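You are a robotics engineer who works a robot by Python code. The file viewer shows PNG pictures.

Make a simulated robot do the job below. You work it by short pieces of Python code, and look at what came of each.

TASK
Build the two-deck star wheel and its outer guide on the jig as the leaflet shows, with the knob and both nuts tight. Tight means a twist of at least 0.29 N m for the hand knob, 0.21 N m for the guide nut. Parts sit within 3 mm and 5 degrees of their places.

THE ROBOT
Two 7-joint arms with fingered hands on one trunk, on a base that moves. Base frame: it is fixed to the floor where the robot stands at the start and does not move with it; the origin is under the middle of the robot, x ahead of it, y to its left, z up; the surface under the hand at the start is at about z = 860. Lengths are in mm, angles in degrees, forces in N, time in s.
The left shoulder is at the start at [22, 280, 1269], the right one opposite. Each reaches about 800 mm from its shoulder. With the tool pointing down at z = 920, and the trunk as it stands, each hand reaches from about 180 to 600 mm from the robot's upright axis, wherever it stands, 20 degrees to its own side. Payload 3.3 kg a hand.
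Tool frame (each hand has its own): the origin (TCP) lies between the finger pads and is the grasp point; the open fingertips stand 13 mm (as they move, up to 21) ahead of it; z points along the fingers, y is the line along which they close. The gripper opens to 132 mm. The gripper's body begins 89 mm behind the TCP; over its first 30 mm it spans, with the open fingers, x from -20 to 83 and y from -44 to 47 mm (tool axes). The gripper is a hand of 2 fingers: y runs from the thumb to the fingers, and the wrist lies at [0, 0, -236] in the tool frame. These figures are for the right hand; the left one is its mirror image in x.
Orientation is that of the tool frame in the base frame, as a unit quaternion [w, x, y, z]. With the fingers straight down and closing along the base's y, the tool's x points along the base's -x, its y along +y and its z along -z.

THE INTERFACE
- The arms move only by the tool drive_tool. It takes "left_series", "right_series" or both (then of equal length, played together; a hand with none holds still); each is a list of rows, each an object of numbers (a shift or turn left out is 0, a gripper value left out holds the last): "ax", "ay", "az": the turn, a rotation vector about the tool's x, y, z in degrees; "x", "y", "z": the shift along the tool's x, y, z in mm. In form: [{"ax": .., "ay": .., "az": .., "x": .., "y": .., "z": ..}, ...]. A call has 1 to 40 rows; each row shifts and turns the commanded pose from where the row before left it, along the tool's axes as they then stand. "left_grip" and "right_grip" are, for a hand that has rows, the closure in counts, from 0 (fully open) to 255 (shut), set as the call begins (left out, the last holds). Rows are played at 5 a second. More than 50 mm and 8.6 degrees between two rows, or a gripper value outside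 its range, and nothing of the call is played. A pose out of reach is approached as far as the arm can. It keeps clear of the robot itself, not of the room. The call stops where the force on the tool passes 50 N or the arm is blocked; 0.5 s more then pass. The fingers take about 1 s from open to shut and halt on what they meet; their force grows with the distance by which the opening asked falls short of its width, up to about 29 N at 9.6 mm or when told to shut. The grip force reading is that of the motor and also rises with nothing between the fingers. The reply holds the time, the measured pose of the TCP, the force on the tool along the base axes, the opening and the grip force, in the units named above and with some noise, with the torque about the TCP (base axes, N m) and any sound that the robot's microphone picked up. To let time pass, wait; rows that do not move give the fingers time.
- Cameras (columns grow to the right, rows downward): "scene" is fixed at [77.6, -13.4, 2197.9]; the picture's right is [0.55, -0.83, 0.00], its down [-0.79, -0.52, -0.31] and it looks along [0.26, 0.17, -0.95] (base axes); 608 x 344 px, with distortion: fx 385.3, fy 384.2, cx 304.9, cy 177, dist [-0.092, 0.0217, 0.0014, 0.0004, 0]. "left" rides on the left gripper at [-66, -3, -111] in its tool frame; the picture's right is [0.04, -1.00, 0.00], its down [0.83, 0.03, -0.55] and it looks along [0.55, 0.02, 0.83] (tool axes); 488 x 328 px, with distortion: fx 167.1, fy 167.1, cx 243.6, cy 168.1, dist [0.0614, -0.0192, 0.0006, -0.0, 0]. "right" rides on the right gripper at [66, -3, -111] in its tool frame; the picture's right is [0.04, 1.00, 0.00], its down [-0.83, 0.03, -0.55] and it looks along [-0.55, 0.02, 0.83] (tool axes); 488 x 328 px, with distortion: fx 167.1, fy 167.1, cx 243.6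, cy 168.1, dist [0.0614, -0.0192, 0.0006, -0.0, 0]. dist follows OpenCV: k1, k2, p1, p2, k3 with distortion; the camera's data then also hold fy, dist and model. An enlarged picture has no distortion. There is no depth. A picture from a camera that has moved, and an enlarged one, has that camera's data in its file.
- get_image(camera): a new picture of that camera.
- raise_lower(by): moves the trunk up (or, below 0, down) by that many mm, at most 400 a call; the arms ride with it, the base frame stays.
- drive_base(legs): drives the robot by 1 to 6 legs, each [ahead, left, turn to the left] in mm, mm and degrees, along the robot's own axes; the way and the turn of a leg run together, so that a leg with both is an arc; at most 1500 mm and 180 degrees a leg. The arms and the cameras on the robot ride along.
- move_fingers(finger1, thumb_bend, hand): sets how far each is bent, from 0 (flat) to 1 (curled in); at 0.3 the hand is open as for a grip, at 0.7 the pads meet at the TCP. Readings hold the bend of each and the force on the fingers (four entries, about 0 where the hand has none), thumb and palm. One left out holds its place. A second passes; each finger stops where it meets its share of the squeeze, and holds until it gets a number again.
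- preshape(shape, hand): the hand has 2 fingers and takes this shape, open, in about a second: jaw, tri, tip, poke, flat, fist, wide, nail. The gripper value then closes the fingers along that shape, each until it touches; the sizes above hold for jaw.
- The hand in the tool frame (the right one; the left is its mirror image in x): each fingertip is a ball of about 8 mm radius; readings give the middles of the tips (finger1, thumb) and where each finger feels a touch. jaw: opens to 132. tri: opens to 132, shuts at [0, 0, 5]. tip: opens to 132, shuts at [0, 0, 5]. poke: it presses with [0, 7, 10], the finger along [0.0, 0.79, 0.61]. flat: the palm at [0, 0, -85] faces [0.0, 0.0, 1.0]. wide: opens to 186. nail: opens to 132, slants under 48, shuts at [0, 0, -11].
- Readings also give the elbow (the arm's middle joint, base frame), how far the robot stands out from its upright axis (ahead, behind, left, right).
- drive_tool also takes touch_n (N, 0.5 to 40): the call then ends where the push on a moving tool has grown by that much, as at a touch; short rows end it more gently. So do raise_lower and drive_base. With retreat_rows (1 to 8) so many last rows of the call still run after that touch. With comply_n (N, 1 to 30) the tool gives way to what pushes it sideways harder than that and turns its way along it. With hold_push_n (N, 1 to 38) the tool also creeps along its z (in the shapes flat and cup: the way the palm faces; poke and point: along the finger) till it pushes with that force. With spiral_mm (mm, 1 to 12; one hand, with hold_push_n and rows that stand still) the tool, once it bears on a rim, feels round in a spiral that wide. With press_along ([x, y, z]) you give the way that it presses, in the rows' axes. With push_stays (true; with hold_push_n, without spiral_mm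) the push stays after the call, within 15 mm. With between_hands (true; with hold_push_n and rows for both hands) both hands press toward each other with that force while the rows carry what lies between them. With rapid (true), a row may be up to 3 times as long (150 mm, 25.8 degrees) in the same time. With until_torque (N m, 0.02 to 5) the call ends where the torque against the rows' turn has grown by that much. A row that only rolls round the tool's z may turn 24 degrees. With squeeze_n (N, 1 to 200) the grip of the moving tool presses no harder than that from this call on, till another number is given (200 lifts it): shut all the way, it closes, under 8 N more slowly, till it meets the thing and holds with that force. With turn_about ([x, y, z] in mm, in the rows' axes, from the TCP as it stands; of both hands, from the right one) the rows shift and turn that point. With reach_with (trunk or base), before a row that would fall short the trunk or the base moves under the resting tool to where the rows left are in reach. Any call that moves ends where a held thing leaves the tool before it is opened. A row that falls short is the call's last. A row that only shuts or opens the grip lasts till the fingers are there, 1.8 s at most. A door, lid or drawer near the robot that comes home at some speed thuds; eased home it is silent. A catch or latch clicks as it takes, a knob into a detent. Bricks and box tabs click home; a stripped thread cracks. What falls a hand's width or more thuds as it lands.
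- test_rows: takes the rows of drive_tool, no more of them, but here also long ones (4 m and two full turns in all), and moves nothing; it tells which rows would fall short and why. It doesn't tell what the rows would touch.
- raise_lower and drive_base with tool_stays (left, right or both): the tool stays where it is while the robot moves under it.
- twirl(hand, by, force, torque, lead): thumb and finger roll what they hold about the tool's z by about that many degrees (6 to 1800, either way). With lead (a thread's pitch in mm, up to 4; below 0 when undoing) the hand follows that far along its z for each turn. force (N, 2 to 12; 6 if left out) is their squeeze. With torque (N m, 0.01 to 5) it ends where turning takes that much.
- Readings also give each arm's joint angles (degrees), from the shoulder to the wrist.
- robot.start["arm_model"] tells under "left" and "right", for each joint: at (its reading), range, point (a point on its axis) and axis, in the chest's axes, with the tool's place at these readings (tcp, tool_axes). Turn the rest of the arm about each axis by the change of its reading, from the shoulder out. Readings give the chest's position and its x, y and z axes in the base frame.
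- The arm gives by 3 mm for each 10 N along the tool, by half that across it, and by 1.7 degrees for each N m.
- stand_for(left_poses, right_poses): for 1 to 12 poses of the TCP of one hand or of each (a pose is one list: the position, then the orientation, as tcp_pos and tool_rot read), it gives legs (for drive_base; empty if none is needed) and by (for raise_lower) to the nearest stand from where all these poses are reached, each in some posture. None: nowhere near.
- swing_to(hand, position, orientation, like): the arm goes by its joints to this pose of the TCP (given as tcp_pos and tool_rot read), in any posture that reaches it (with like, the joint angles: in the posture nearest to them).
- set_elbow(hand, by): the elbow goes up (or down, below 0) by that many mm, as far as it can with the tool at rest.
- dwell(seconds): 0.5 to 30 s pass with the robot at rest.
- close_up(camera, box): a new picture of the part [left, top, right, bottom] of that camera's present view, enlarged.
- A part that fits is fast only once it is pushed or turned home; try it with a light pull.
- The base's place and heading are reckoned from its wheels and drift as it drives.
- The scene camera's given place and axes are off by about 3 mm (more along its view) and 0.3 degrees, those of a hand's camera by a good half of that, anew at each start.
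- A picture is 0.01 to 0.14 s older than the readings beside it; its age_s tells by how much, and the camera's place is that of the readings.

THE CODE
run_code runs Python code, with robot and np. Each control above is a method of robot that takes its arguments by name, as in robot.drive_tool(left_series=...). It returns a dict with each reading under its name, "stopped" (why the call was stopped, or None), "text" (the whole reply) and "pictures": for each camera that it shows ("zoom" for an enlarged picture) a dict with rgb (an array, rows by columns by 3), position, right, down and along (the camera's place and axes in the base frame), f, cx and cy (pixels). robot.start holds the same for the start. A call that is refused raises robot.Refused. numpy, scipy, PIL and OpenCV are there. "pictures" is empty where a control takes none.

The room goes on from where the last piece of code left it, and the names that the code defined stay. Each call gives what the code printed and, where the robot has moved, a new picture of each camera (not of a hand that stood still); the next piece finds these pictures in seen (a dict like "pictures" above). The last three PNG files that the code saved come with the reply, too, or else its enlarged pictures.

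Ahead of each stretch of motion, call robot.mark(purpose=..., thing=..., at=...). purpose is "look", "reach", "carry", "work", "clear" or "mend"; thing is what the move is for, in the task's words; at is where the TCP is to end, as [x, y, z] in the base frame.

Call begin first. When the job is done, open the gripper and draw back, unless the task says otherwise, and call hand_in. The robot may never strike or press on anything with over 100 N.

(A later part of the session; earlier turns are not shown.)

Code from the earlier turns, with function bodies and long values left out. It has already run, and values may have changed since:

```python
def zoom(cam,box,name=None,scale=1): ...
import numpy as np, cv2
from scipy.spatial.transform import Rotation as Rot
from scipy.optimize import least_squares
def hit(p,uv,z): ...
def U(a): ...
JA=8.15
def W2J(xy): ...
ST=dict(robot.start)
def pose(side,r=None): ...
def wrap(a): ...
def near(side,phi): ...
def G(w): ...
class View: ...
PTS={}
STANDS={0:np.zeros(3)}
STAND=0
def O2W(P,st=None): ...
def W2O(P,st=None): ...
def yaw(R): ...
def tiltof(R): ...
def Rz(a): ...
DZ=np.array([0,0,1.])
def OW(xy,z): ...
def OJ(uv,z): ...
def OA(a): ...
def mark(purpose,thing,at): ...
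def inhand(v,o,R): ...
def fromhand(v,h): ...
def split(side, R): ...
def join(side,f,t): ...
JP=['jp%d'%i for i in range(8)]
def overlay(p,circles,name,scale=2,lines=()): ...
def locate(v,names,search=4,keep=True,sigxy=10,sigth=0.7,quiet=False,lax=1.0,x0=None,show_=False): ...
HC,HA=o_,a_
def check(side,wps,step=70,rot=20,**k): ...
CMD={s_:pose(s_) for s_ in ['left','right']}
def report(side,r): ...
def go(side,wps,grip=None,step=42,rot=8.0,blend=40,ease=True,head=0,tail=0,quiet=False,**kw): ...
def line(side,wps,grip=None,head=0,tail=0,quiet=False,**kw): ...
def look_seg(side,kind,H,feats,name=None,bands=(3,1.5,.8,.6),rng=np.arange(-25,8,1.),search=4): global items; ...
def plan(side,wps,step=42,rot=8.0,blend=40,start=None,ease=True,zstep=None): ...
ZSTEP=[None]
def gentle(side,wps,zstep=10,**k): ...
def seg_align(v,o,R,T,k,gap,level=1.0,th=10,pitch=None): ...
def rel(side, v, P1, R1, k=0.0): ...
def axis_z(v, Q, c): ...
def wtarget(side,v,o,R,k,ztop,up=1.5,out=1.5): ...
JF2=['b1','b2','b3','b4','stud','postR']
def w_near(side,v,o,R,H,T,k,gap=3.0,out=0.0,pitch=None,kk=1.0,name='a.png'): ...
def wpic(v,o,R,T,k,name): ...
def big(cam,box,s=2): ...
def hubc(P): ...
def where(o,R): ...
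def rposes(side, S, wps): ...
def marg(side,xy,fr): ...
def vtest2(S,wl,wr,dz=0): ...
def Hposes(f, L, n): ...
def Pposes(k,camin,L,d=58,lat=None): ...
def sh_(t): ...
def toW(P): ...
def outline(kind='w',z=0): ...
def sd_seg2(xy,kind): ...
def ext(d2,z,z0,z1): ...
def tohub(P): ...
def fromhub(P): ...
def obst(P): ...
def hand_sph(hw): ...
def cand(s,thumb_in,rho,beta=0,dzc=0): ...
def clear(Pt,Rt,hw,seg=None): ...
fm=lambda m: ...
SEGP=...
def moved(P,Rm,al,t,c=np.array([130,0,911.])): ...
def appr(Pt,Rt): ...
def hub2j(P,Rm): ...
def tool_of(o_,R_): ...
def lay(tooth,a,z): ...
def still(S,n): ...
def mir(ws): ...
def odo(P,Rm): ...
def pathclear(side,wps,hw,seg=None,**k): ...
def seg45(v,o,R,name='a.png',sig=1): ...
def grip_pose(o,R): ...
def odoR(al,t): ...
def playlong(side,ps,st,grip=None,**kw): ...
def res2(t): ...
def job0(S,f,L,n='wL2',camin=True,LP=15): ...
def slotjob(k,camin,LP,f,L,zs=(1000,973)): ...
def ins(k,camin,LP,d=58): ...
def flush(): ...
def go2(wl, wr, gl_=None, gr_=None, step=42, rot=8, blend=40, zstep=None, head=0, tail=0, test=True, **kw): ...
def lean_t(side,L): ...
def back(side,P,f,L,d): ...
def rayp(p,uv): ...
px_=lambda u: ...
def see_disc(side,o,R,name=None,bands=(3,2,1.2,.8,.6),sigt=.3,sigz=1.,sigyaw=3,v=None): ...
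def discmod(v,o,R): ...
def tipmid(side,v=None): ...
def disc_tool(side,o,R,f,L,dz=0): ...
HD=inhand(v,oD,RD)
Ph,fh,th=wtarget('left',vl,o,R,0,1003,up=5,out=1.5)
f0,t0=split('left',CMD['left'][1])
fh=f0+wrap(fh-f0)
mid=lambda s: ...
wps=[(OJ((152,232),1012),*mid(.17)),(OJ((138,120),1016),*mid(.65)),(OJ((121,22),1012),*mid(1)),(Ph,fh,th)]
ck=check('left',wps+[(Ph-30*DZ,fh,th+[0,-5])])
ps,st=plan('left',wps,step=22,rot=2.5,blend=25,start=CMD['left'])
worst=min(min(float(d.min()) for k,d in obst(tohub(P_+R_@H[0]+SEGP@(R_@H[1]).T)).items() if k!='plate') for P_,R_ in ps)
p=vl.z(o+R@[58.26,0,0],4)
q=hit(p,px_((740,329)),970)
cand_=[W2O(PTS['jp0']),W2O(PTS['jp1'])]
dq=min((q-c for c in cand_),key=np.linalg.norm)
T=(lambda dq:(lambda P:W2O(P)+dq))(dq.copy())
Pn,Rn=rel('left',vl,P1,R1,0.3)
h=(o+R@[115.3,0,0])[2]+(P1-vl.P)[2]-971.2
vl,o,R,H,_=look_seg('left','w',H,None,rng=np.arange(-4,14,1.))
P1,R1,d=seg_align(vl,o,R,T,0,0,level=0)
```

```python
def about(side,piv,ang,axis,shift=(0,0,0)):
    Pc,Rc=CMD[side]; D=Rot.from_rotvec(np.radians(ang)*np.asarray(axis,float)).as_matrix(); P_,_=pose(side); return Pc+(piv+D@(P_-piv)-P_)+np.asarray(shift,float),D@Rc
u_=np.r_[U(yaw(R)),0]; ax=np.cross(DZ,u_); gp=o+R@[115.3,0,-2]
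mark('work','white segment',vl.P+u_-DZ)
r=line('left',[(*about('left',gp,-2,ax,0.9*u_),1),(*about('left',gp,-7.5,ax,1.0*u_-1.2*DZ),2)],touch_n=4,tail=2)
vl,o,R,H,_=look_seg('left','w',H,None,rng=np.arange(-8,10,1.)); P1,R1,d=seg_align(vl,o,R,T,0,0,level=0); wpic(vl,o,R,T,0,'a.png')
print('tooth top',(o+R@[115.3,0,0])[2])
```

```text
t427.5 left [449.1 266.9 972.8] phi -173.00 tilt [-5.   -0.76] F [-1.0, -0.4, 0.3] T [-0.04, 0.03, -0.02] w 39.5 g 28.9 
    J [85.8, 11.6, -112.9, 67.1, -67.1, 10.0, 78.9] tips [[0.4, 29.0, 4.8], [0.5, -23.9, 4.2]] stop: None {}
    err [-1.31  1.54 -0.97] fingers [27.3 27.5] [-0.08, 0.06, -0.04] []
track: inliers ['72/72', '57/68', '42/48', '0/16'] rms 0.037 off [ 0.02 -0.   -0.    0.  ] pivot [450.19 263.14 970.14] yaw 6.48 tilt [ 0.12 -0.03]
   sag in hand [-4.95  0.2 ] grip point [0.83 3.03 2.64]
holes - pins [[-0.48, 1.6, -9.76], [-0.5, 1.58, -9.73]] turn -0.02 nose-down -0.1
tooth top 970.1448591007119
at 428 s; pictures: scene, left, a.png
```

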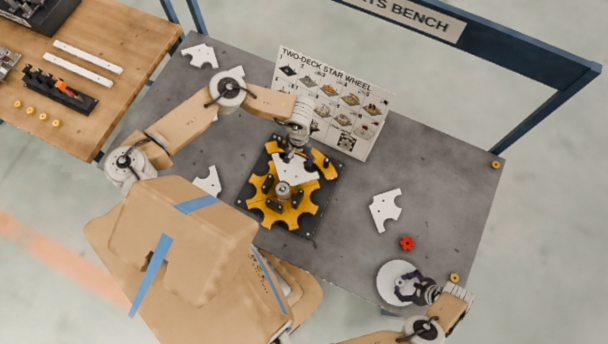

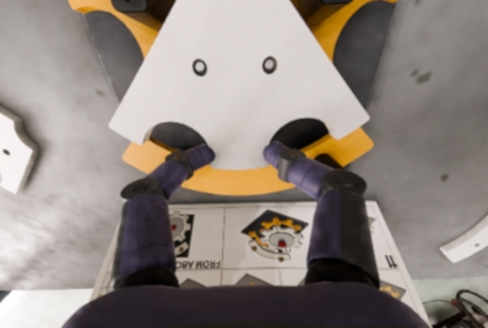

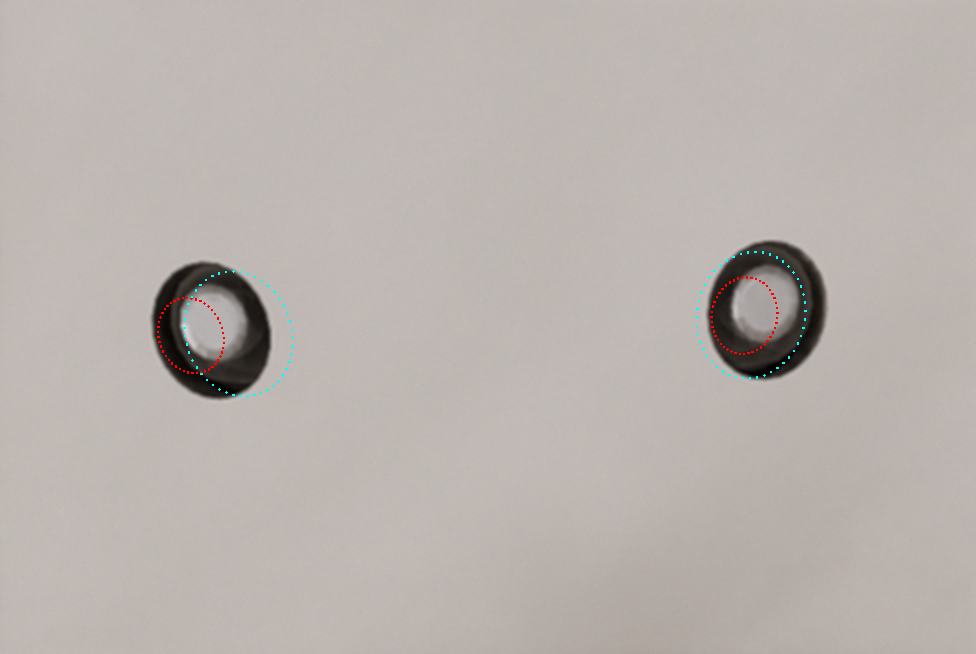

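```python
HL,oL,RL=H,o,R
v=View('right'); v,oD,RD=see_disc('right',*fromhand(v,HD),None,sigt=3,sigz=2,v=v); HD=inhand(v,oD,RD); print('boss axis - tips',oD+RD@[0,0,-3.8]-(v.P+v.R@[0,0,4.8]))
def disc_at(side,HD,xyz,f):
    # tool pose that holds the disc level with its boss top at xyz, camera direction f
    n=HD[1][:,2]; w=np.cross(n,[0,0,-1.]); 
    best=least_squares(lambda t:(join(side,f,t)@n)[:2],[0,-28.*(1 if side=='right' else -1)]).x; Rt_=join(side,f,best)
    return np.asarray(xyz)-Rt_@HD[0],f,best
f0=split('right',CMD['right'][1])[0]
for fj in(-100,-115,-130,-145):
    f=f0+wrap(OA(JA+fj)-f0)
    wps=[disc_at('right',HD,oD+[0,0,70],f0),disc_at('right',HD,OJ((-50,-300),1030),(f0+f)/2),disc_at('right',HD,OJ((-20,-130),1030),f),disc_at('right',HD,OW(HC,1028),f),disc_at('right',HD,OW(HC,1010),f),disc_at('right',HD,OW(HC,987),f)]
    print(fj,wps[-1][2],check('right',wps))
    ps,st=plan('right',wps[:3],step=70,rot=20,ease=False)
    for du in(15,30):
        print('   margin u+%d'%du,check('right',wps[:3]+[disc_at('right',HD,OJ((du,0),1028),f),disc_at('right',HD,OJ((du,0),987),f)])[1][:150])
    print('   margin v+20',check('right',wps[:3]+[disc_at('right',HD,OJ((0,20),1028),f),disc_at('right',HD,OJ((0,20),987),f)])[1][:150])
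p=zoom('scene',(240,90,360,230),'a.png',2)
```

```text
track2 ['16/24:+0.12', '13/22:+0.04', '50/69:+0.05', '25/27:-0.08'] pivot [ 298.4  -243.2   893.49] yaw -87.69 tilt [-0.2   2.05]
boss axis - tips [-0.42 -0.26 -1.12]
-100 [ -0.13 -30.24] (True, 'every row is in reach', 9)
   margin u+15 every row is in reach
   margin u+30 every row is in reach
   margin v+20 every row is in reach
-115 [ -0.13 -30.24] (True, 'every row is in reach', 9)
   margin u+15 every row is in reach
   margin u+30 every row is in reach
   margin v+20 every row is in reach
-130 [ -0.13 -30.24] (True, 'every row is in reach', 9)
   margin u+15 every row is in reach
   margin u+30 every row is in reach
   margin v+20 every row is in reach
-145 [ -0.13 -30.24] (True, 'every row is in reach', 9)
   margin u+15 every row is in reach
   margin u+30 every row is in reach
   margin v+20 every row is in reach
at 428 s; pictures: scene, a.png
```

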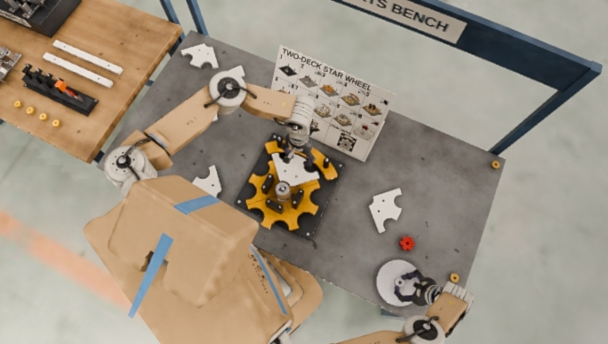

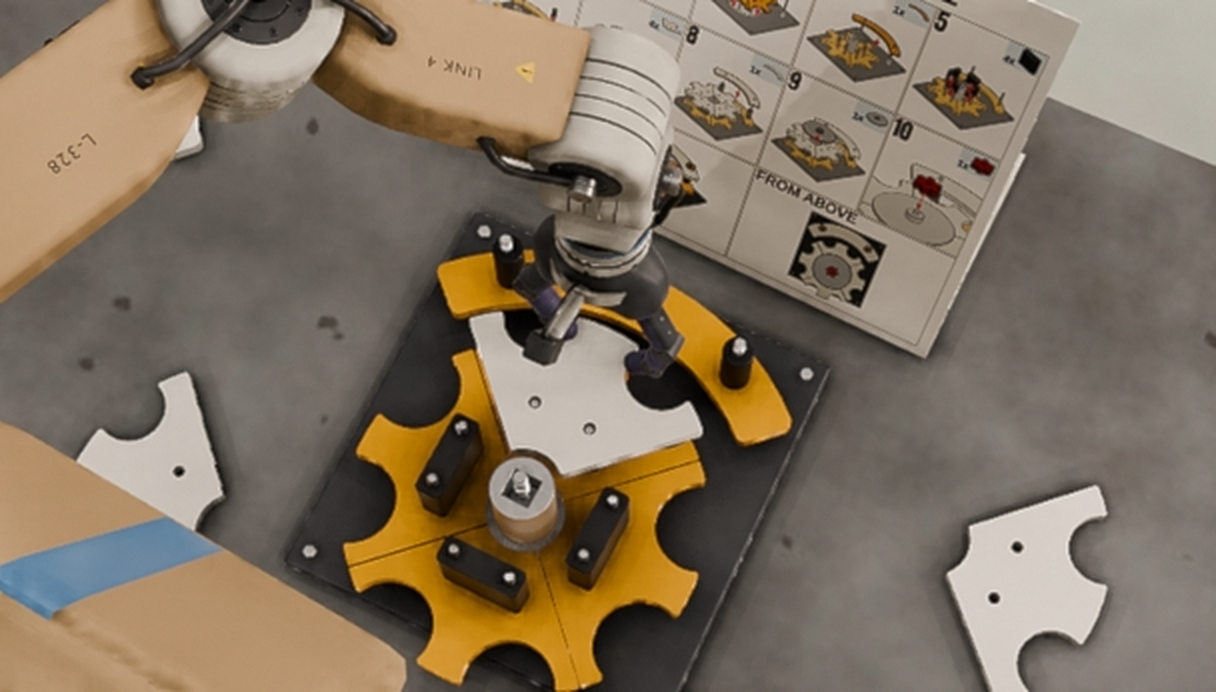

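```python
fD=f0+wrap(OA(JA-118)-f0)
wps=[disc_at('right',HD,oD+[0,10,75],f0),disc_at('right',HD,OJ((-85,-310),1028),(f0+fD)/2),disc_at('right',HD,OJ(135*U(-118),1027),fD)]
mark('carry','clamp disc',disc_at('right',HD,OW(HC,994),fD)[0])
r=gentle('right',wps,zstep=16,step=28,rot=2.5,blend=40)
v=View('right'); v,oD,RD=see_disc('right',*fromhand(v,HD),'a.png',sigt=3,sigz=2,v=v); HD=inhand(v,oD,RD); print('boss axis - tips',oD+RD@[0,0,-3.8]-(v.P+v.R@[0,0,4.8]))
items=[]; T,dy=locate(v,JF2+JP+['colR','colL'],search=4,keep=False); report('left',r)
p=v.z(T(PTS['stud']),4); overlay(p,[(T(PTS[n]),2.5 if n!='stud' else 4,(255,0,0)) for n in JP+['stud']],'b.png')
```

```text
t431.3 right [ 292.5   17.1 1032.4] phi -105.07 tilt [ 7.58 28.09] F [0.1, -0.2, -0.3] T [0.01, -0.01, -0.01] w 4.3 g 0.0 
    J [76.3, 39.6, -94.0, 112.2, -53.0, -4.3, -22.4] tips [[0.0, 7.7, 4.5], [0.2, -11.0, 5.1]] stop: stopped in row 17 (right hand): the held thing left the tool; the commanded pose is now the measured one {}
    err [0. 0. 0.] fingers [0.1 0. ]  []
track2 ['7/24:+0.02', '8/22:+0.03', '17/69:-0.07', '2/27:-0.14'] pivot [ 295.33   22.7  1025.69] yaw -101.19 tilt [ 0.92 -0.58]
boss axis - tips [ 2.06  3.02 -2.07]
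located b2:0.01 b3:0.03 shift [-2.18  2.02  0.36  0.01 -0.02 -0.06]
t431.3 left [448.7 267.  972.8] phi -173.00 tilt [-5.   -0.76] F [0.2, 0.6, -0.6] T [-0.01, -0.01, 0.0] w 39.5 g 29.3 
    J [85.7, 11.4, -112.9, 66.8, -67.1, 10.1, 78.8] tips [[0.4, 29.0, 4.8], [0.5, -23.9, 4.2]] stop: stopped in row 17 (right hand): the held thing left the tool; the commanded pose is now the measured one {}
    err [-0.82  1.1  -0.27] fingers [27.4 27.6]  []
at 431 s; pictures: scene, right, a.png, b.png
```

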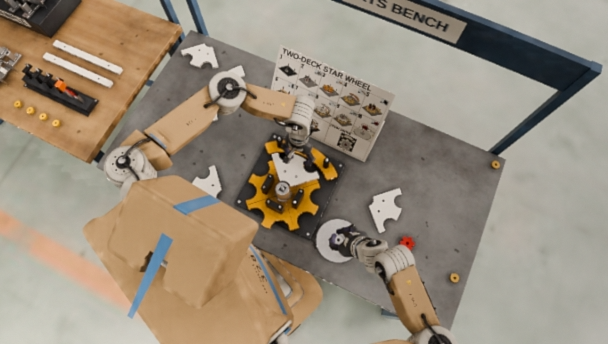

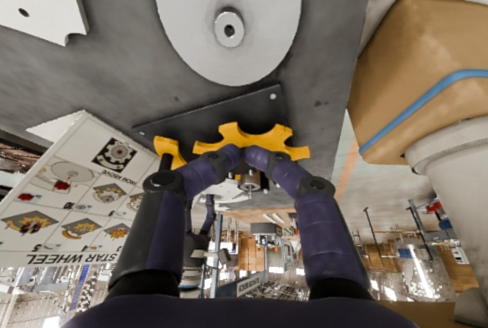

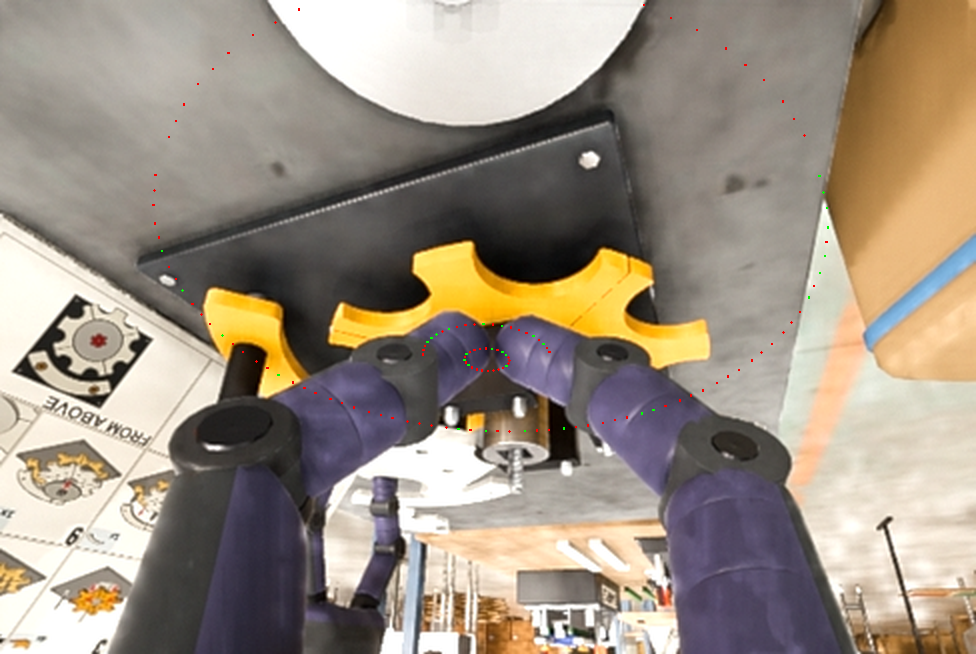

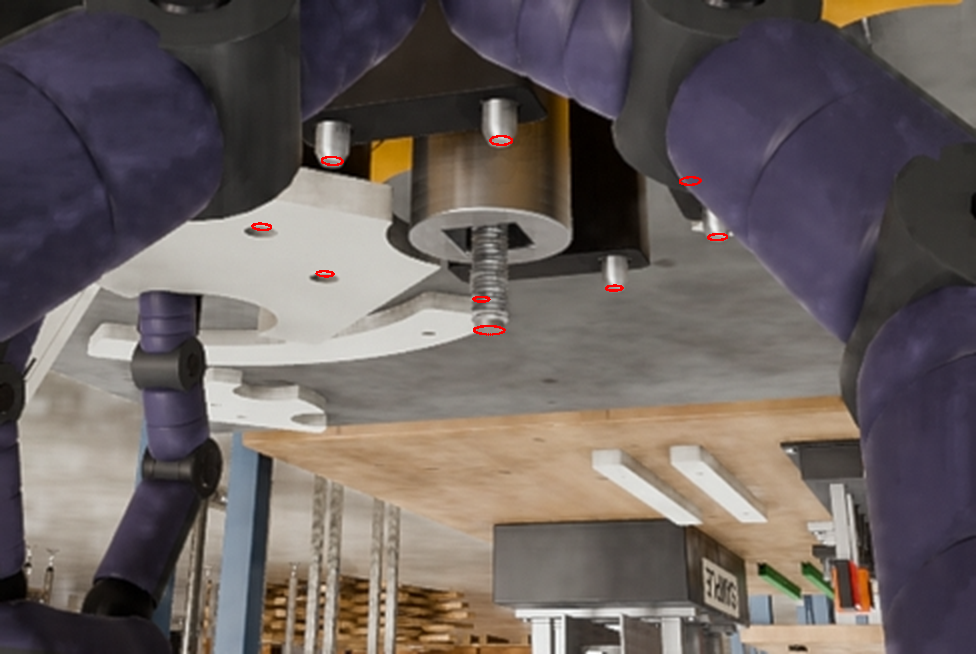

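```python
print([l for l in r['text'].split('\n') if 'sound' in l or 'thud' in l])
q=hit(v.p,np.array([229,31.]),879.3); print(q,W2J(O2W(q)[:2]))
best=None
for a_ in(0,3,6,9):
    _,o_,R_=see_disc('right',q,Rz(a_),'a.png',sigt=.2,sigz=1,v=v,bands=(5,3,2,1.2,.8,.6))
oD,RD=o_,R_; print(W2J(O2W(oD)[:2]))
p=zoom('scene',(232,130,422,290),'b.png',2)
```

```text
[]
[308.9    5.57 879.3 ] [ -61.78 -236.59]
track2 ['21/24:-0.05', '21/22:+0.10', '56/72:+0.01', '0/24:+9.00'] pivot [308.25   4.5  877.32] yaw 0.05 tilt [-0.09 -0.19]
track2 ['23/24:-0.02', '20/22:+0.10', '56/72:-0.02', '0/24:+9.00'] pivot [308.22   4.49 877.33] yaw 0.34 tilt [-0.11 -0.16]
track2 ['23/24:-0.04', '22/22:+0.08', '56/75:-0.00', '0/21:+9.00'] pivot [308.29   4.41 877.42] yaw 10.03 tilt [-0.04 -0.18]
track2 ['22/24:-0.06', '22/22:+0.07', '56/72:-0.01', '0/24:+9.00'] pivot [308.34   4.48 877.28] yaw 11.29 tilt [-0.07 -0.21]
[ -62.5 -237.6]
at 431 s; pictures: a.png, b.png
```

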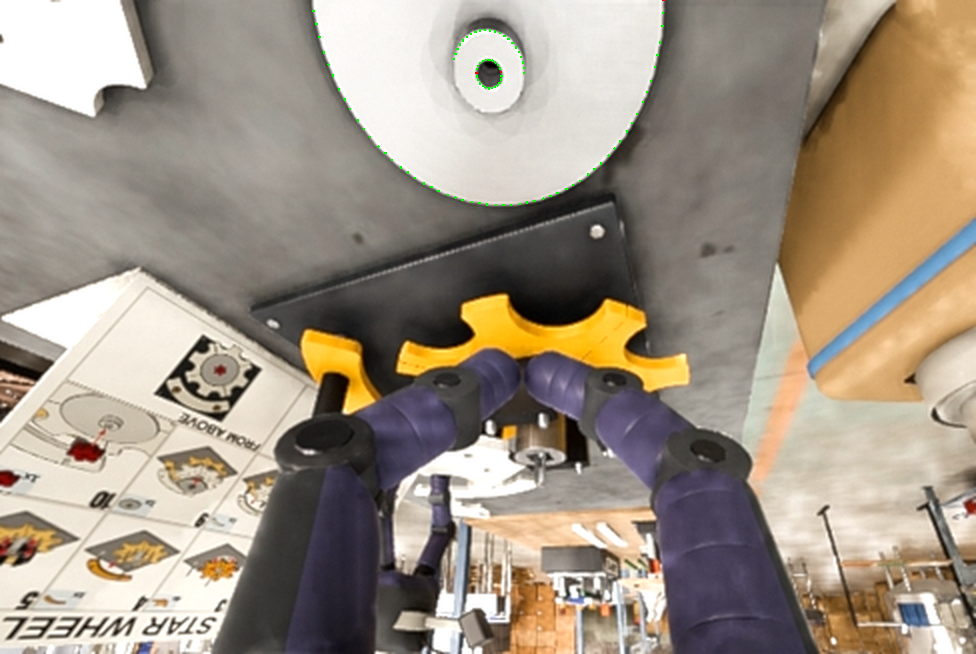

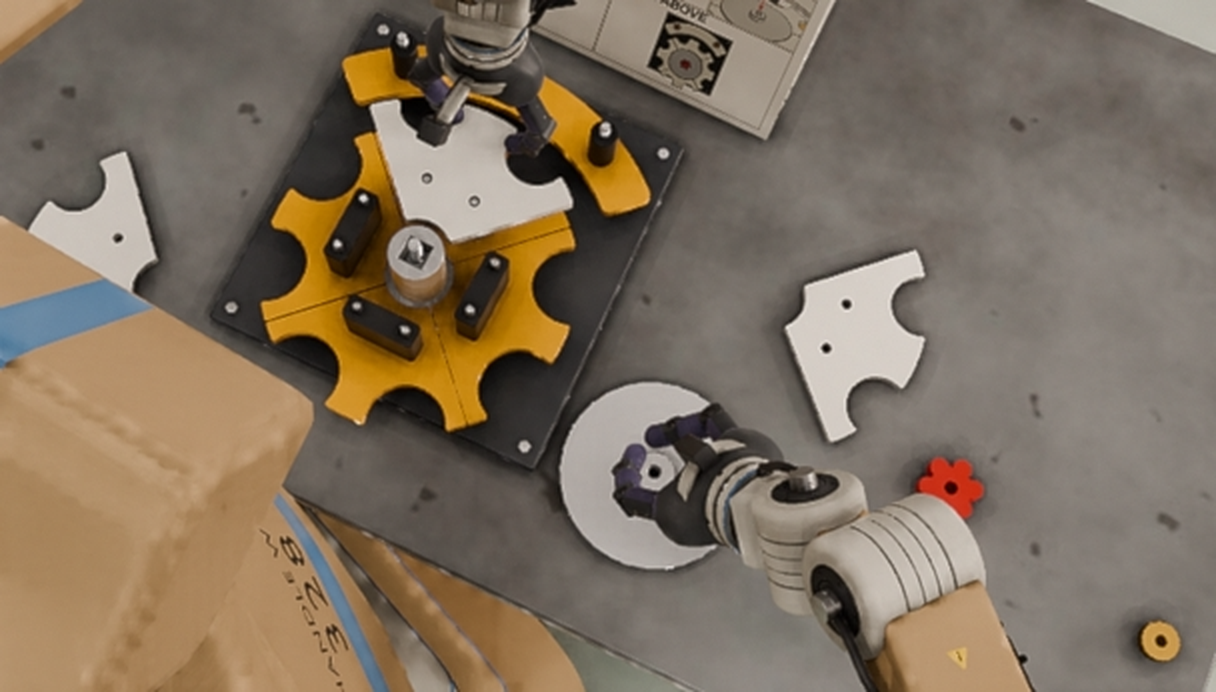

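```python
sv=View('scene'); P_,R_=pose('right'); Pl,Rl=pose('left')
p=sv.z(O2W(P_+R_@[0,0,-80]),6)
pts=[(O2W(P_),3,(255,0,0)),(O2W(P_+R_@[66,-3,-111]),6,(0,255,0)),(O2W(P_+R_@[-66,-3,-111]),6,(0,255,255)),(O2W(P_+R_@[0,0,-236]),6,(255,255,0)),(O2W(P_+R_@[0,0,-89]),6,(255,0,255))]
overlay(p,pts,'a.png')
p=sv.z(O2W(Pl+Rl@[0,0,-80]),6)
pts=[(O2W(Pl),3,(255,0,0)),(O2W(Pl+Rl@[-66,-3,-111]),6,(0,255,0)),(O2W(Pl+Rl@[66,-3,-111]),6,(0,255,255)),(O2W(Pl+Rl@[0,0,-236]),6,(255,255,0)),(O2W(Pl+Rl@[0,0,-89]),6,(255,0,255))]
overlay(p,pts,'b.png')
p=zoom('right',(130,215,330,328),'c.png',2)
```

```text
at 431 s; pictures: a.png, b.png, c.png
```

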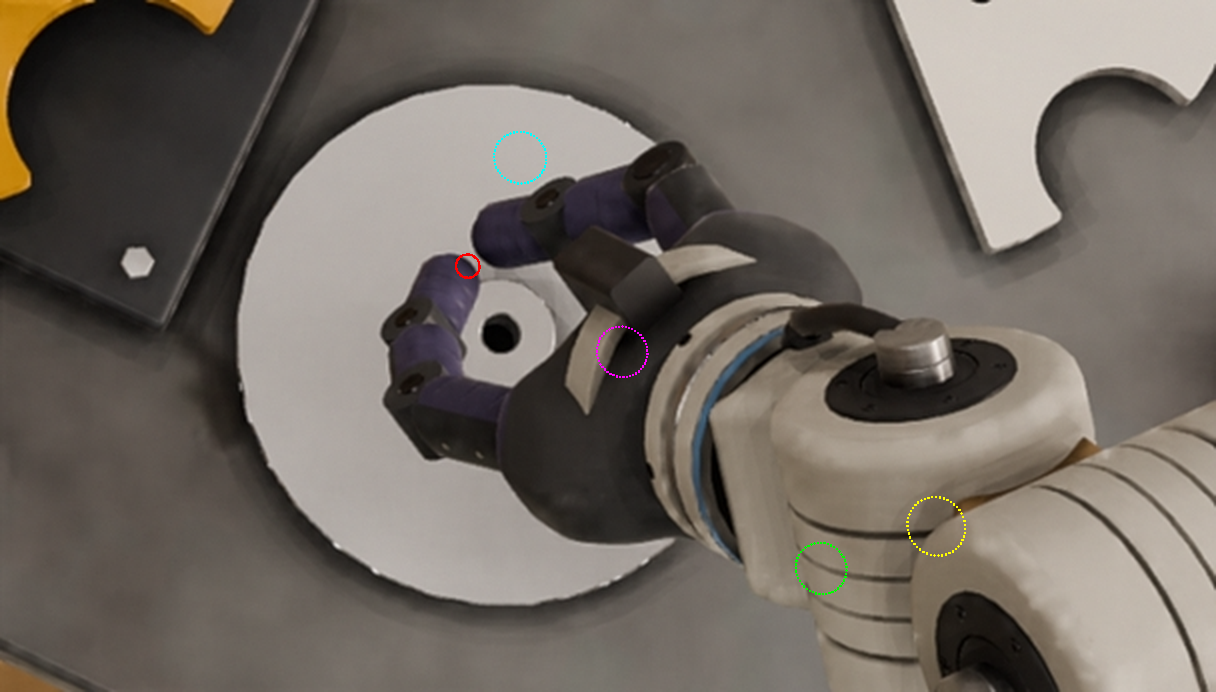

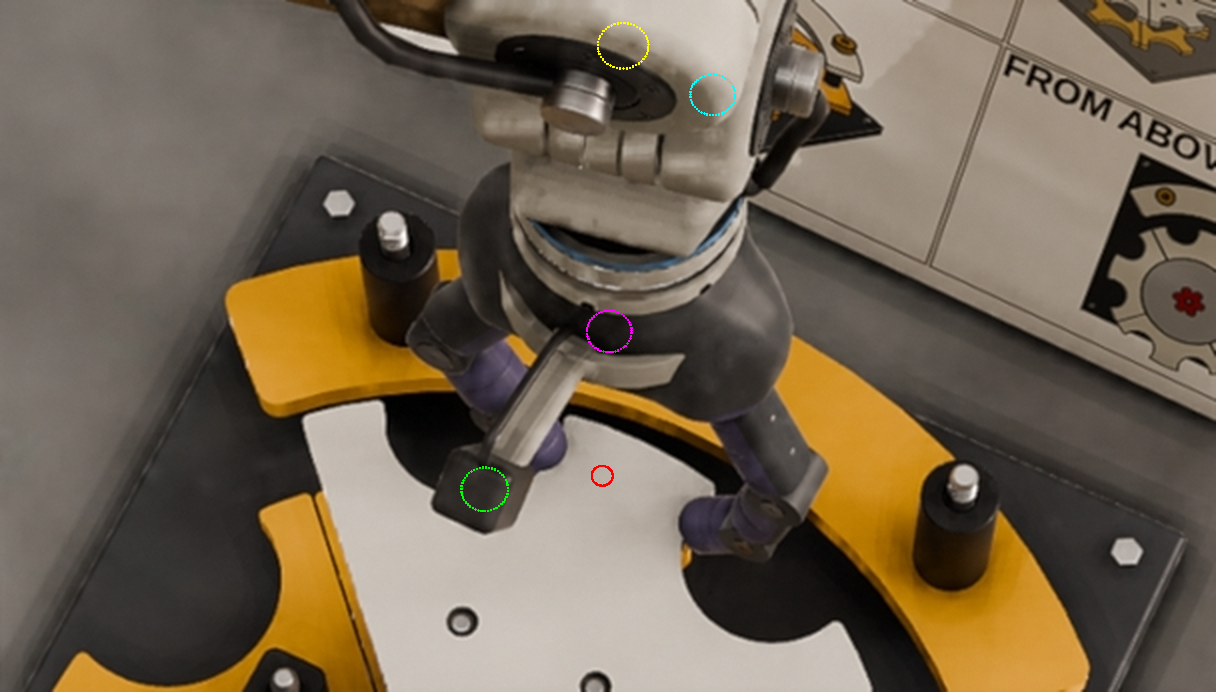

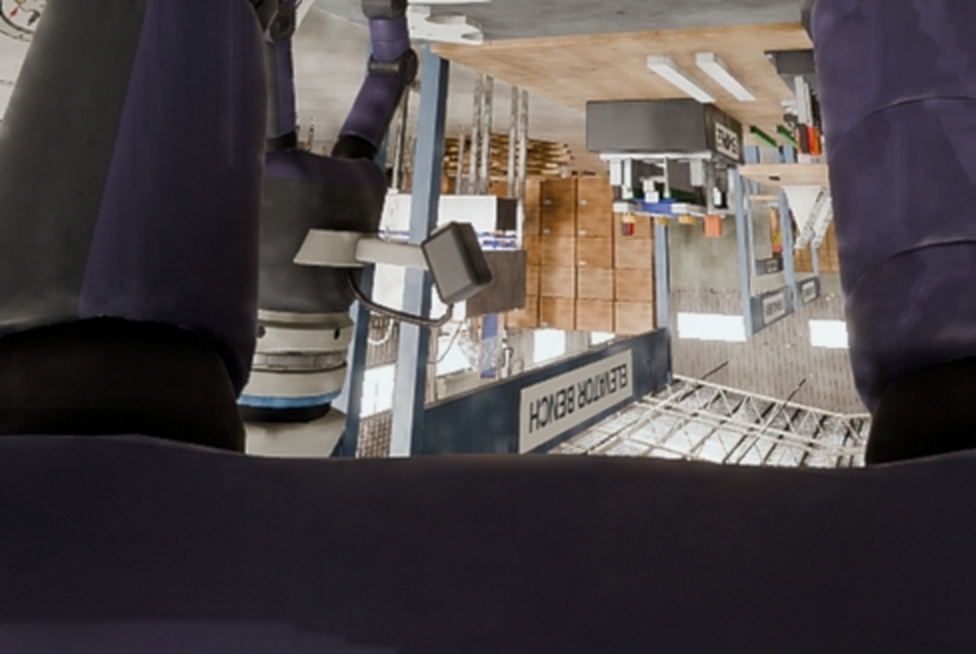

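```python
fD=near('right',OA(JA-118)); LD=-28
oD=np.r_[oD[:2],879.6]; _,oD,RD=see_disc('right',oD,RD,None,sigt=.2,sigz=.1,v=v)
P1,R1=disc_tool('right',oD,RD,fD,LD)
mark('mend','clamp disc',P1)
wps=[(P1+70*DZ-10*R1[:,2],fD,lean_t('right',LD)),(P1+22*DZ,fD,lean_t('right',LD))]
print(check('right',wps+[(P1-3*DZ,fD,lean_t('right',LD))]))
r=go('right',wps,grip=G(46),step=32,tail=1)
v,oD,RD=see_disc('right',oD,RD,None,sigt=.2,sigz=1,bands=(5,3,2,1.2,.8,.6)); d=oD+RD@[0,0,-3.8]-(v.P+v.R@[0,0,4.8]); print('boss axis - tips',d)
P1,R1=disc_tool('right',oD,RD,fD,LD); Pn,Rn=rel('right',v,P1,R1,0.6)
r=line('right',[(Pn+10*DZ,Rn,1),(Pn+4*DZ,Rn,1)],tail=1)
v,oD,RD=see_disc('right',oD,RD,'a.png',sigt=.2,sigz=1); d=oD+RD@[0,0,-3.8]-(v.P+v.R@[0,0,4.8]); print('boss axis - tips',d)
```

```text
track2 ['24/24:-0.05', '17/22:+0.17', '48/75:+0.09', '0/21:+9.00'] pivot [308.58   5.2  875.84] yaw 13.06 tilt [-0.23 -0.56]
(True, 'every row is in reach', 3)
t433.9 right [309.2   4.7 903.2] phi -109.86 tilt [ 8.88 25.28] F [-0.2, 0.5, 1.0] T [-0.01, 0.01, 0.0] w 45.1 g 0.0 
    J [61.6, 32.5, -99.3, 89.7, -40.4, -7.7, -37.6] tips [[0.3, 31.3, 5.5], [-0.1, -31.0, 5.0]] stop: None {}
    err [1.38 1.62 0.92] fingers [0.1 0.1]  []
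track2 ['22/24:+0.02', '20/21:+0.14', '60/72:+0.02', '14/24:-0.22'] pivot [308.7    4.24 876.6 ] yaw 11.57 tilt [-0.1  -0.37]
boss axis - tips [ -0.93  -2.12 -21.67]
t434.5 right [308.8   1.6 884.5] phi -109.38 tilt [ 9.28 25.22] F [-0.5, 0.4, 0.0] T [-0.01, -0.01, -0.02] w 45.1 g 0.0 
    J [59.6, 31.8, -100.0, 86.6, -37.9, -7.3, -40.5] tips [[0.3, 31.3, 5.5], [-0.1, -31.0, 5.0]] stop: None {}
    err [ 0.97 -0.4  -0.5 ] fingers [0. 0.]  []
track2 ['23/24:+0.05', '10/21:-0.33', '56/72:+0.11', '18/24:-0.13'] pivot [308.52   4.16 875.57] yaw 11.41 tilt [-0.08 -0.32]
boss axis - tips [-0.85  0.62 -4.86]
at 435 s; pictures: scene, right, a.png
```

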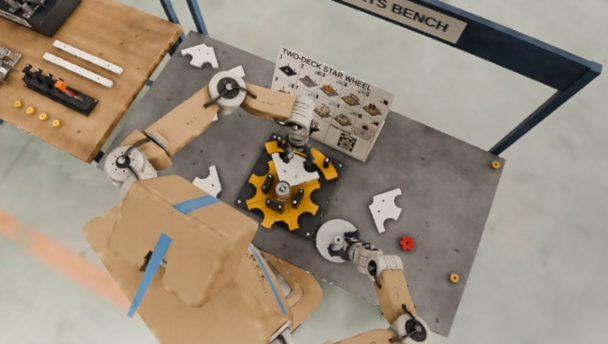

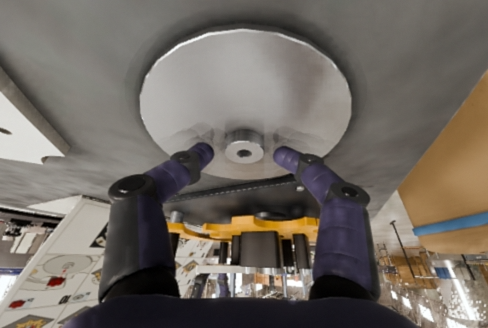

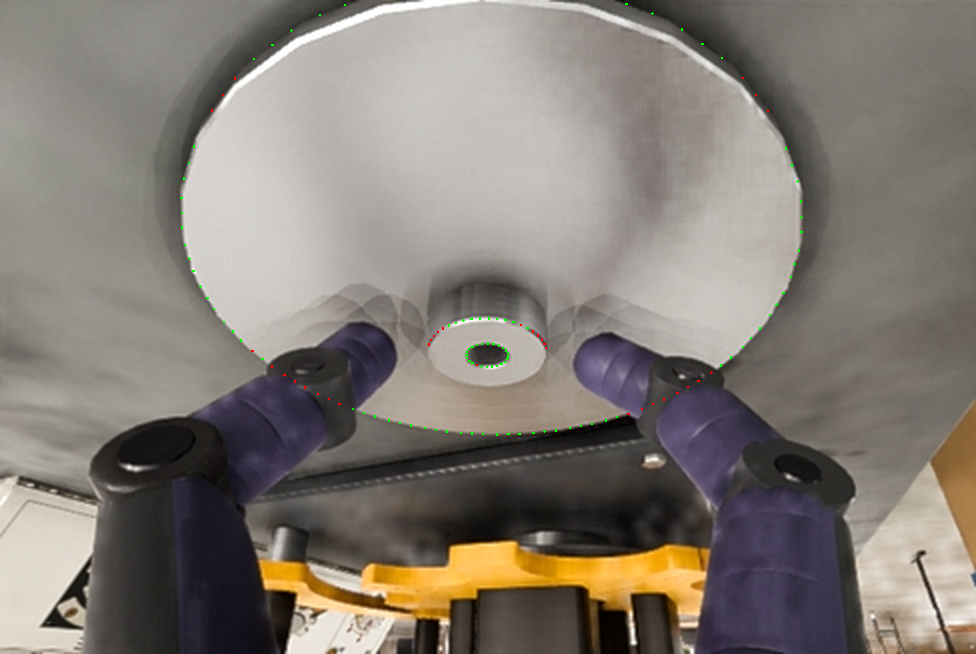

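```python
def dstate(side,name=None,sigt=3,sigz=2):
    global oD,RD,HD,vD
    vD=View(side); vD,oD,RD=see_disc(side,*fromhand(vD,HD),name,sigt=sigt,sigz=sigz,v=vD); HD=inhand(vD,oD,RD)
    d=oD+RD@[0,0,-3.8]-(vD.P+vD.R@[0,0,4.8]); f=split(side,vD.R)[0]; fw=np.r_[U(f),0]
    print('   boss - tips: to camera %.2f  along pinch %.2f  up %.2f | tilt'%(d@fw,d@vD.R[:,1],d[2]),tiltof(RD),'yaw in hand %.1f'%wrap(yaw(RD)-f),'w',ST[side+'_gripper_width']); return d
Pc,Rc=CMD['right']; Pn=Pc+np.r_[d[:2]*.8,0]
r=line('right',[(Pn-3*DZ,Rc,1),(Pn-8*DZ,Rc,3)],touch_n=2.5)
v,oD,RD=see_disc('right',oD,RD,None,sigt=.2,sigz=1.5); HD=inhand(v,oD,RD); d=dstate('right',sigt=.2)
Pc,Rc=CMD['right']
r=line('right',[(Pc+np.r_[d[:2]*.7,-1.8],Rc,1)],tail=5,grip=255,squeeze_n=17); print(r.get('right_touch'))
d=dstate('right',sigt=.5)
Pc,Rc=CMD['right']
r=line('right',[(Pc+4*DZ,Rc,2),(Pc+25*DZ,Rc,4)],tail=1); d=dstate('right','a.png')
```

```text
t435.8 right [308.7   0.7 881.2] phi -109.41 tilt [ 9.44 25.17] F [0.4, -1.1, -0.2] T [0.0, 0.0, -0.02] w 45.7 g 0.1 
    J [59.1, 31.7, -100.1, 86.1, -37.4, -7.3, -40.9] tips [[0.3, 31.3, 5.5], [-0.1, -31.0, 5.0]] stop: stopped in row 4 (right hand): the force on the tool changed by as much as was asked; the commanded pose now lies on the row's line, as far along as the tool got {}
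    err [ 0.98 -1.36  0.  ] fingers [0.  0.1]  []
track2 ['22/24:+0.04', '11/21:+0.07', '57/72:+0.06', '18/24:-0.13'] pivot [309.07   3.44 875.4 ] yaw 11.18 tilt [-0.1  -0.32]
track2 ['23/24:+0.12', '13/21:+0.10', '57/72:+0.07', '19/24:-0.17'] pivot [309.04   3.42 875.37] yaw 11.33 tilt [-0.1  -0.31]
   boss - tips: to camera -0.97  along pinch 0.24  up -1.39 | tilt [-0.1  -0.31] yaw in hand 120.9 w 45.7
t437.2 right [308.2   0.6 881.4] phi -109.32 tilt [ 9.52 25.25] F [1.1, -1.7, 2.0] T [-0.03, -0.03, 0.01] w 27.6 g 17.5 
    J [59.0, 31.4, -100.1, 85.7, -37.2, -7.3, -41.1] tips [[-0.6, 22.6, 4.5], [-0.1, -20.4, 3.8]] stop: None {}
    err [ 0.09 -0.85  2.  ] fingers [15.2 18.1] [0.78, -0.44, 3.38] []
[[0.4, 16.6, 4.6], [1.3, -16.4, 6.1]]
track2 ['24/24:+0.11', '12/22:+0.04', '49/72:+0.07', '18/24:-0.09'] pivot [307.06   3.03 875.7 ] yaw 11.11 tilt [-0.02 -0.36]
   boss - tips: to camera 0.63  along pinch 1.87  up -0.67 | tilt [-0.02 -0.36] yaw in hand 120.6 w 27.6
t438.7 right [308.8   2.3 903.7] phi -109.49 tilt [ 9.55 25.23] F [-1.1, 1.2, -2.8] T [-0.01, -0.01, -0.01] w 27.0 g 16.6 
    J [61.4, 33.4, -98.8, 90.9, -40.3, -8.6, -37.9] tips [[-0.2, 22.3, 5.2], [-0.2, -18.4, 4.0]] stop: None {}
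    err [ 0.59  1.27 -1.75] fingers [14.9 14.8]  []
track2 ['19/24:+0.13', '14/22:+0.14', '55/72:+0.05', '19/24:-0.09'] pivot [306.75   3.53 898.5 ] yaw 8.59 tilt [-0.27  1.5 ]
   boss - tips: to camera 1.01  along pinch 2.38  up -1.07 | tilt [-0.27  1.5 ] yaw in hand 118.2 w 27.0
at 439 s; pictures: scene, right, a.png
```

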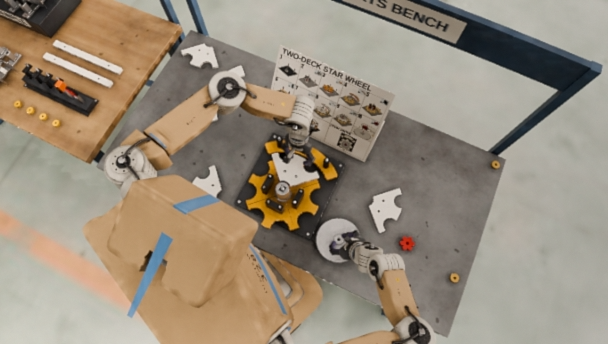

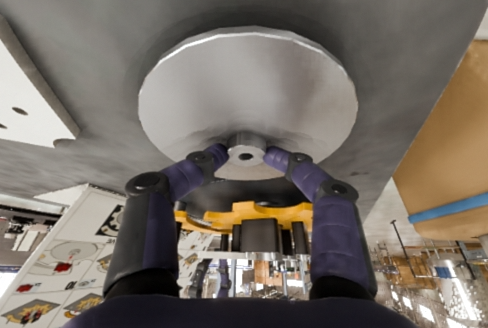

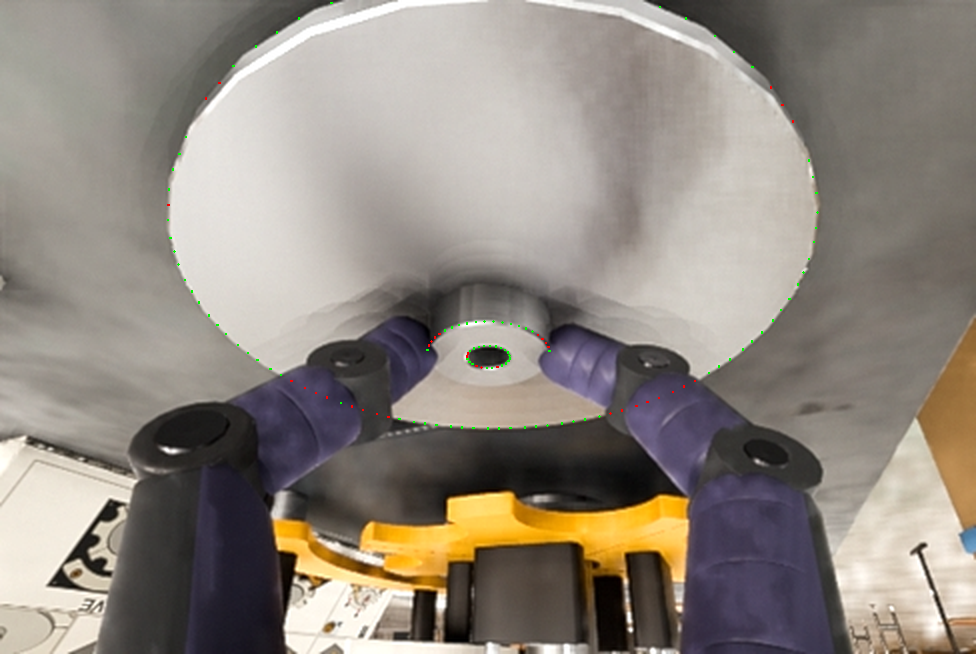

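```python
p=vD.z(oD-4*DZ,6); tp=np.array(ST['right_fingertips'])
def ballcirc(p,C,r_):
    d=C-p['position']; d/=np.linalg.norm(d); a=np.cross(d,DZ); a/=np.linalg.norm(a); b=np.cross(d,a); return [(C+r_*(np.cos(t)*a+np.sin(t)*b),0,(255,0,0)) for t in np.linspace(0,6.28,50)]
overlay(p,sum([ballcirc(p,vD.P+vD.R@t_,8) for t_ in tp],[])+[(oD,15.85,(0,255,0)),(oD-12*DZ,15.85,(0,255,255))],'a.png')
for i in range(3): d=dstate('right')
print(ST['right_bend'],ST['t'])
```

```text
track2 ['15/24:+0.05', '12/22:+0.19', '54/72:+0.05', '19/24:-0.10'] pivot [306.83   3.48 898.53] yaw 8.22 tilt [-0.26  1.52]
   boss - tips: to camera 1.03  along pinch 2.29  up -1.04 | tilt [-0.26  1.52] yaw in hand 117.9 w 27.0
track2 ['16/24:+0.01', '11/22:-0.16', '54/72:+0.04', '19/24:-0.13'] pivot [306.82   3.46 898.56] yaw 8.20 tilt [-0.23  1.52]
   boss - tips: to camera 1.06  along pinch 2.29  up -1.02 | tilt [-0.23  1.52] yaw in hand 117.8 w 27.0
track2 ['15/24:+0.01', '10/22:-0.15', '54/72:+0.04', '19/24:-0.13'] pivot [306.82   3.43 898.58] yaw 8.10 tilt [-0.21  1.53]
   boss - tips: to camera 1.08  along pinch 2.28  up -1.00 | tilt [-0.21  1.53] yaw in hand 117.7 w 27.0
[0.62, 0.63] 438.7
at 439 s; pictures: a.png
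```

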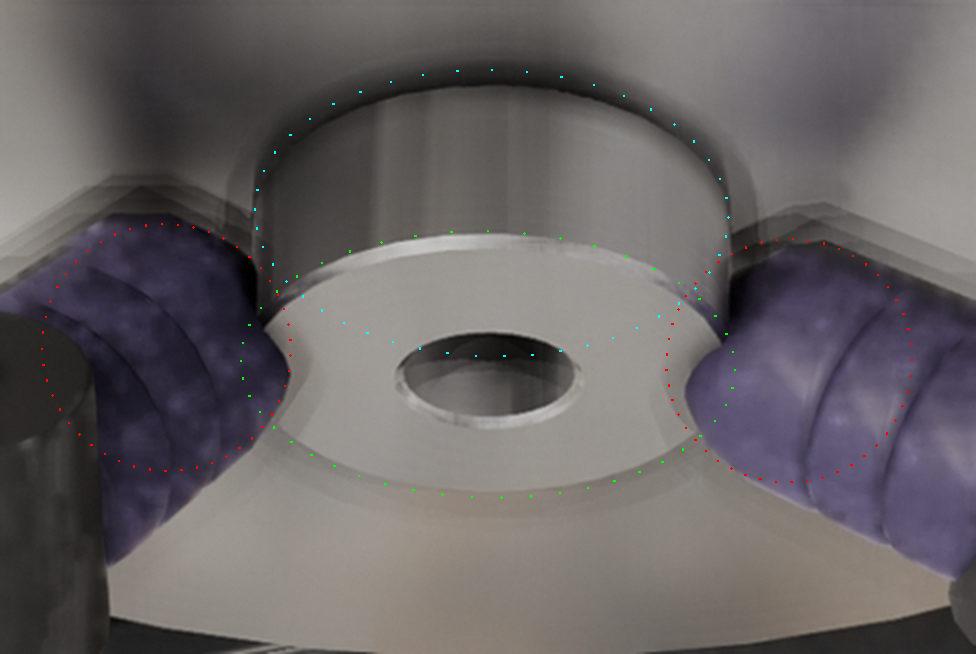

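```python
Pc,Rc=CMD['right']; f0,t0=split('right',Rc)
mark('carry','clamp disc',disc_at('right',HD,OW(HC,994),fD)[0])
r=gentle('right',[(Pc+50*DZ,f0,t0)],zstep=7,step=10,rot=1.2); d=dstate('right')
if d[2]>-1.45 and r['stopped'] is None:
    Pc,Rc=CMD['right']; r=gentle('right',[(Pc+70*DZ,f0,t0)],zstep=7,step=10,rot=1.2); d=dstate('right','a.png')
```

```text
t441.0 right [308.3   0.7 953.4] phi -109.49 tilt [ 9.55 25.23] F [-0.3, -0.8, -2.4] T [0.01, -0.04, 0.02] w 27.0 g 17.0 
    J [66.5, 36.4, -95.9, 99.8, -46.9, -9.5, -31.1] tips [[-0.2, 22.3, 5.2], [-0.2, -18.4, 4.0]] stop: None {}
    err [-0.15 -0.74 -0.97] fingers [14.9 14.8]  []
track2 ['20/24:+0.15', '13/22:+0.05', '55/72:+0.06', '19/24:-0.10'] pivot [306.36   2.57 948.41] yaw 7.98 tilt [-0.42  1.17]
   boss - tips: to camera 0.99  along pinch 2.37  up -1.14 | tilt [-0.42  1.17] yaw in hand 117.6 w 27.0
t443.8 right [ 307.3    1.1 1023.4] phi -109.54 tilt [ 9.4  25.26] F [0.7, 0.2, -3.9] T [-0.02, 0.03, -0.01] w 27.0 g 17.4 
    J [74.4, 39.1, -91.4, 109.6, -56.0, -7.2, -20.5] tips [[-0.2, 22.3, 5.2], [-0.2, -18.4, 4.0]] stop: None {}
    err [-0.9   0.28 -0.68] fingers [14.9 14.8]  []
track2 ['14/24:+0.09', '8/22:-0.41', '51/69:+0.05', '24/27:-0.09'] pivot [ 305.3     3.29 1017.24] yaw 7.58 tilt [-0.17  1.7 ]
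   boss - tips: to camera 1.03  along pinch 2.41  up -1.17 | tilt [-0.17  1.7 ] yaw in hand 117.2 w 27.0
at 444 s; pictures: scene, right, a.png
```

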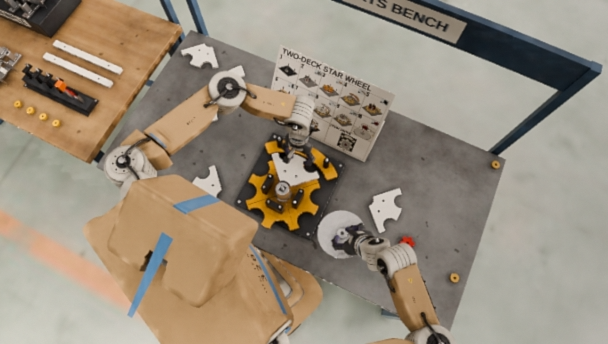

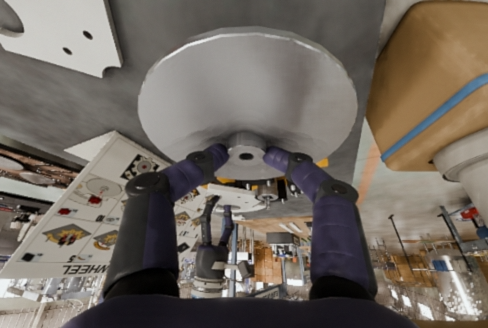

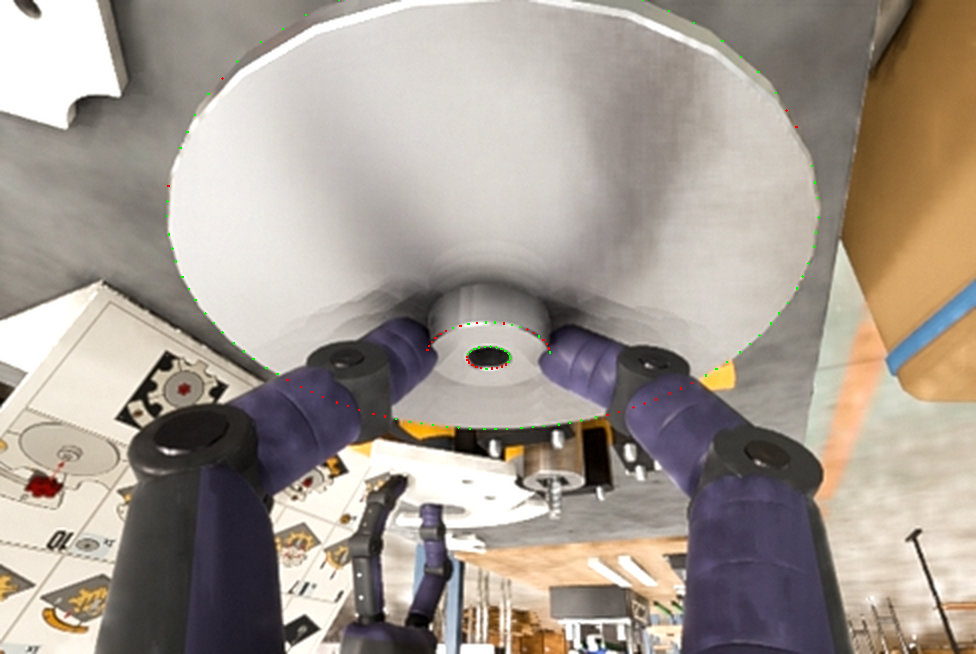

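```python
f0=split('right',CMD['right'][1])[0]
w=disc_at('right',HD,OJ(135*U(-118),1025),f0); print(w)
r=gentle('right',[w],zstep=7,step=9,rot=1.2); d=dstate('right')
items=[]; T,dy=locate(vD,JF2+JP+['colR','colL'],search=4,keep=False,lax=1.6)
p=vD.z(T(PTS['stud']),6); overlay(p,[(T(PTS[n]),2.5 if n!='stud' else 4,(255,0,0)) for n in JP+['stud']],'b.png'); pS=p
```

```text
(array([ 292.37,  119.42, 1026.54]), np.float64(-109.60108888199038), array([ -0.39, -29.57]))
t447.3 right [ 293.1  119.6 1027.2] phi -109.92 tilt [ 9.2  26.78] F [-0.2, 0.2, -3.8] T [-0.04, 0.0, -0.03] w 27.0 g 16.7 
    J [73.1, 21.0, -92.0, 110.5, -56.9, -17.5, -4.9] tips [[-0.2, 22.3, 5.2], [-0.2, -18.4, 4.0]] stop: None {}
    err [0.73 0.18 0.66] fingers [15.1 15.1]  []
track2 ['16/24:+0.04', '8/22:-0.39', '50/69:+0.04', '23/27:-0.06'] pivot [ 291.51  121.61 1021.91] yaw 7.54 tilt [0.26 0.28]
   boss - tips: to camera 0.99  along pinch 2.23  up -1.28 | tilt [0.26 0.28] yaw in hand 117.3 w 27.0
located b2:0.22 b3:0.34 stud:0.34 jp3:0.16 jp6:0.54 jp1:0.33 shift [-3.34  1.12  0.6   0.01 -0.02 -0.06]
at 447 s; pictures: scene, right, b.png
```

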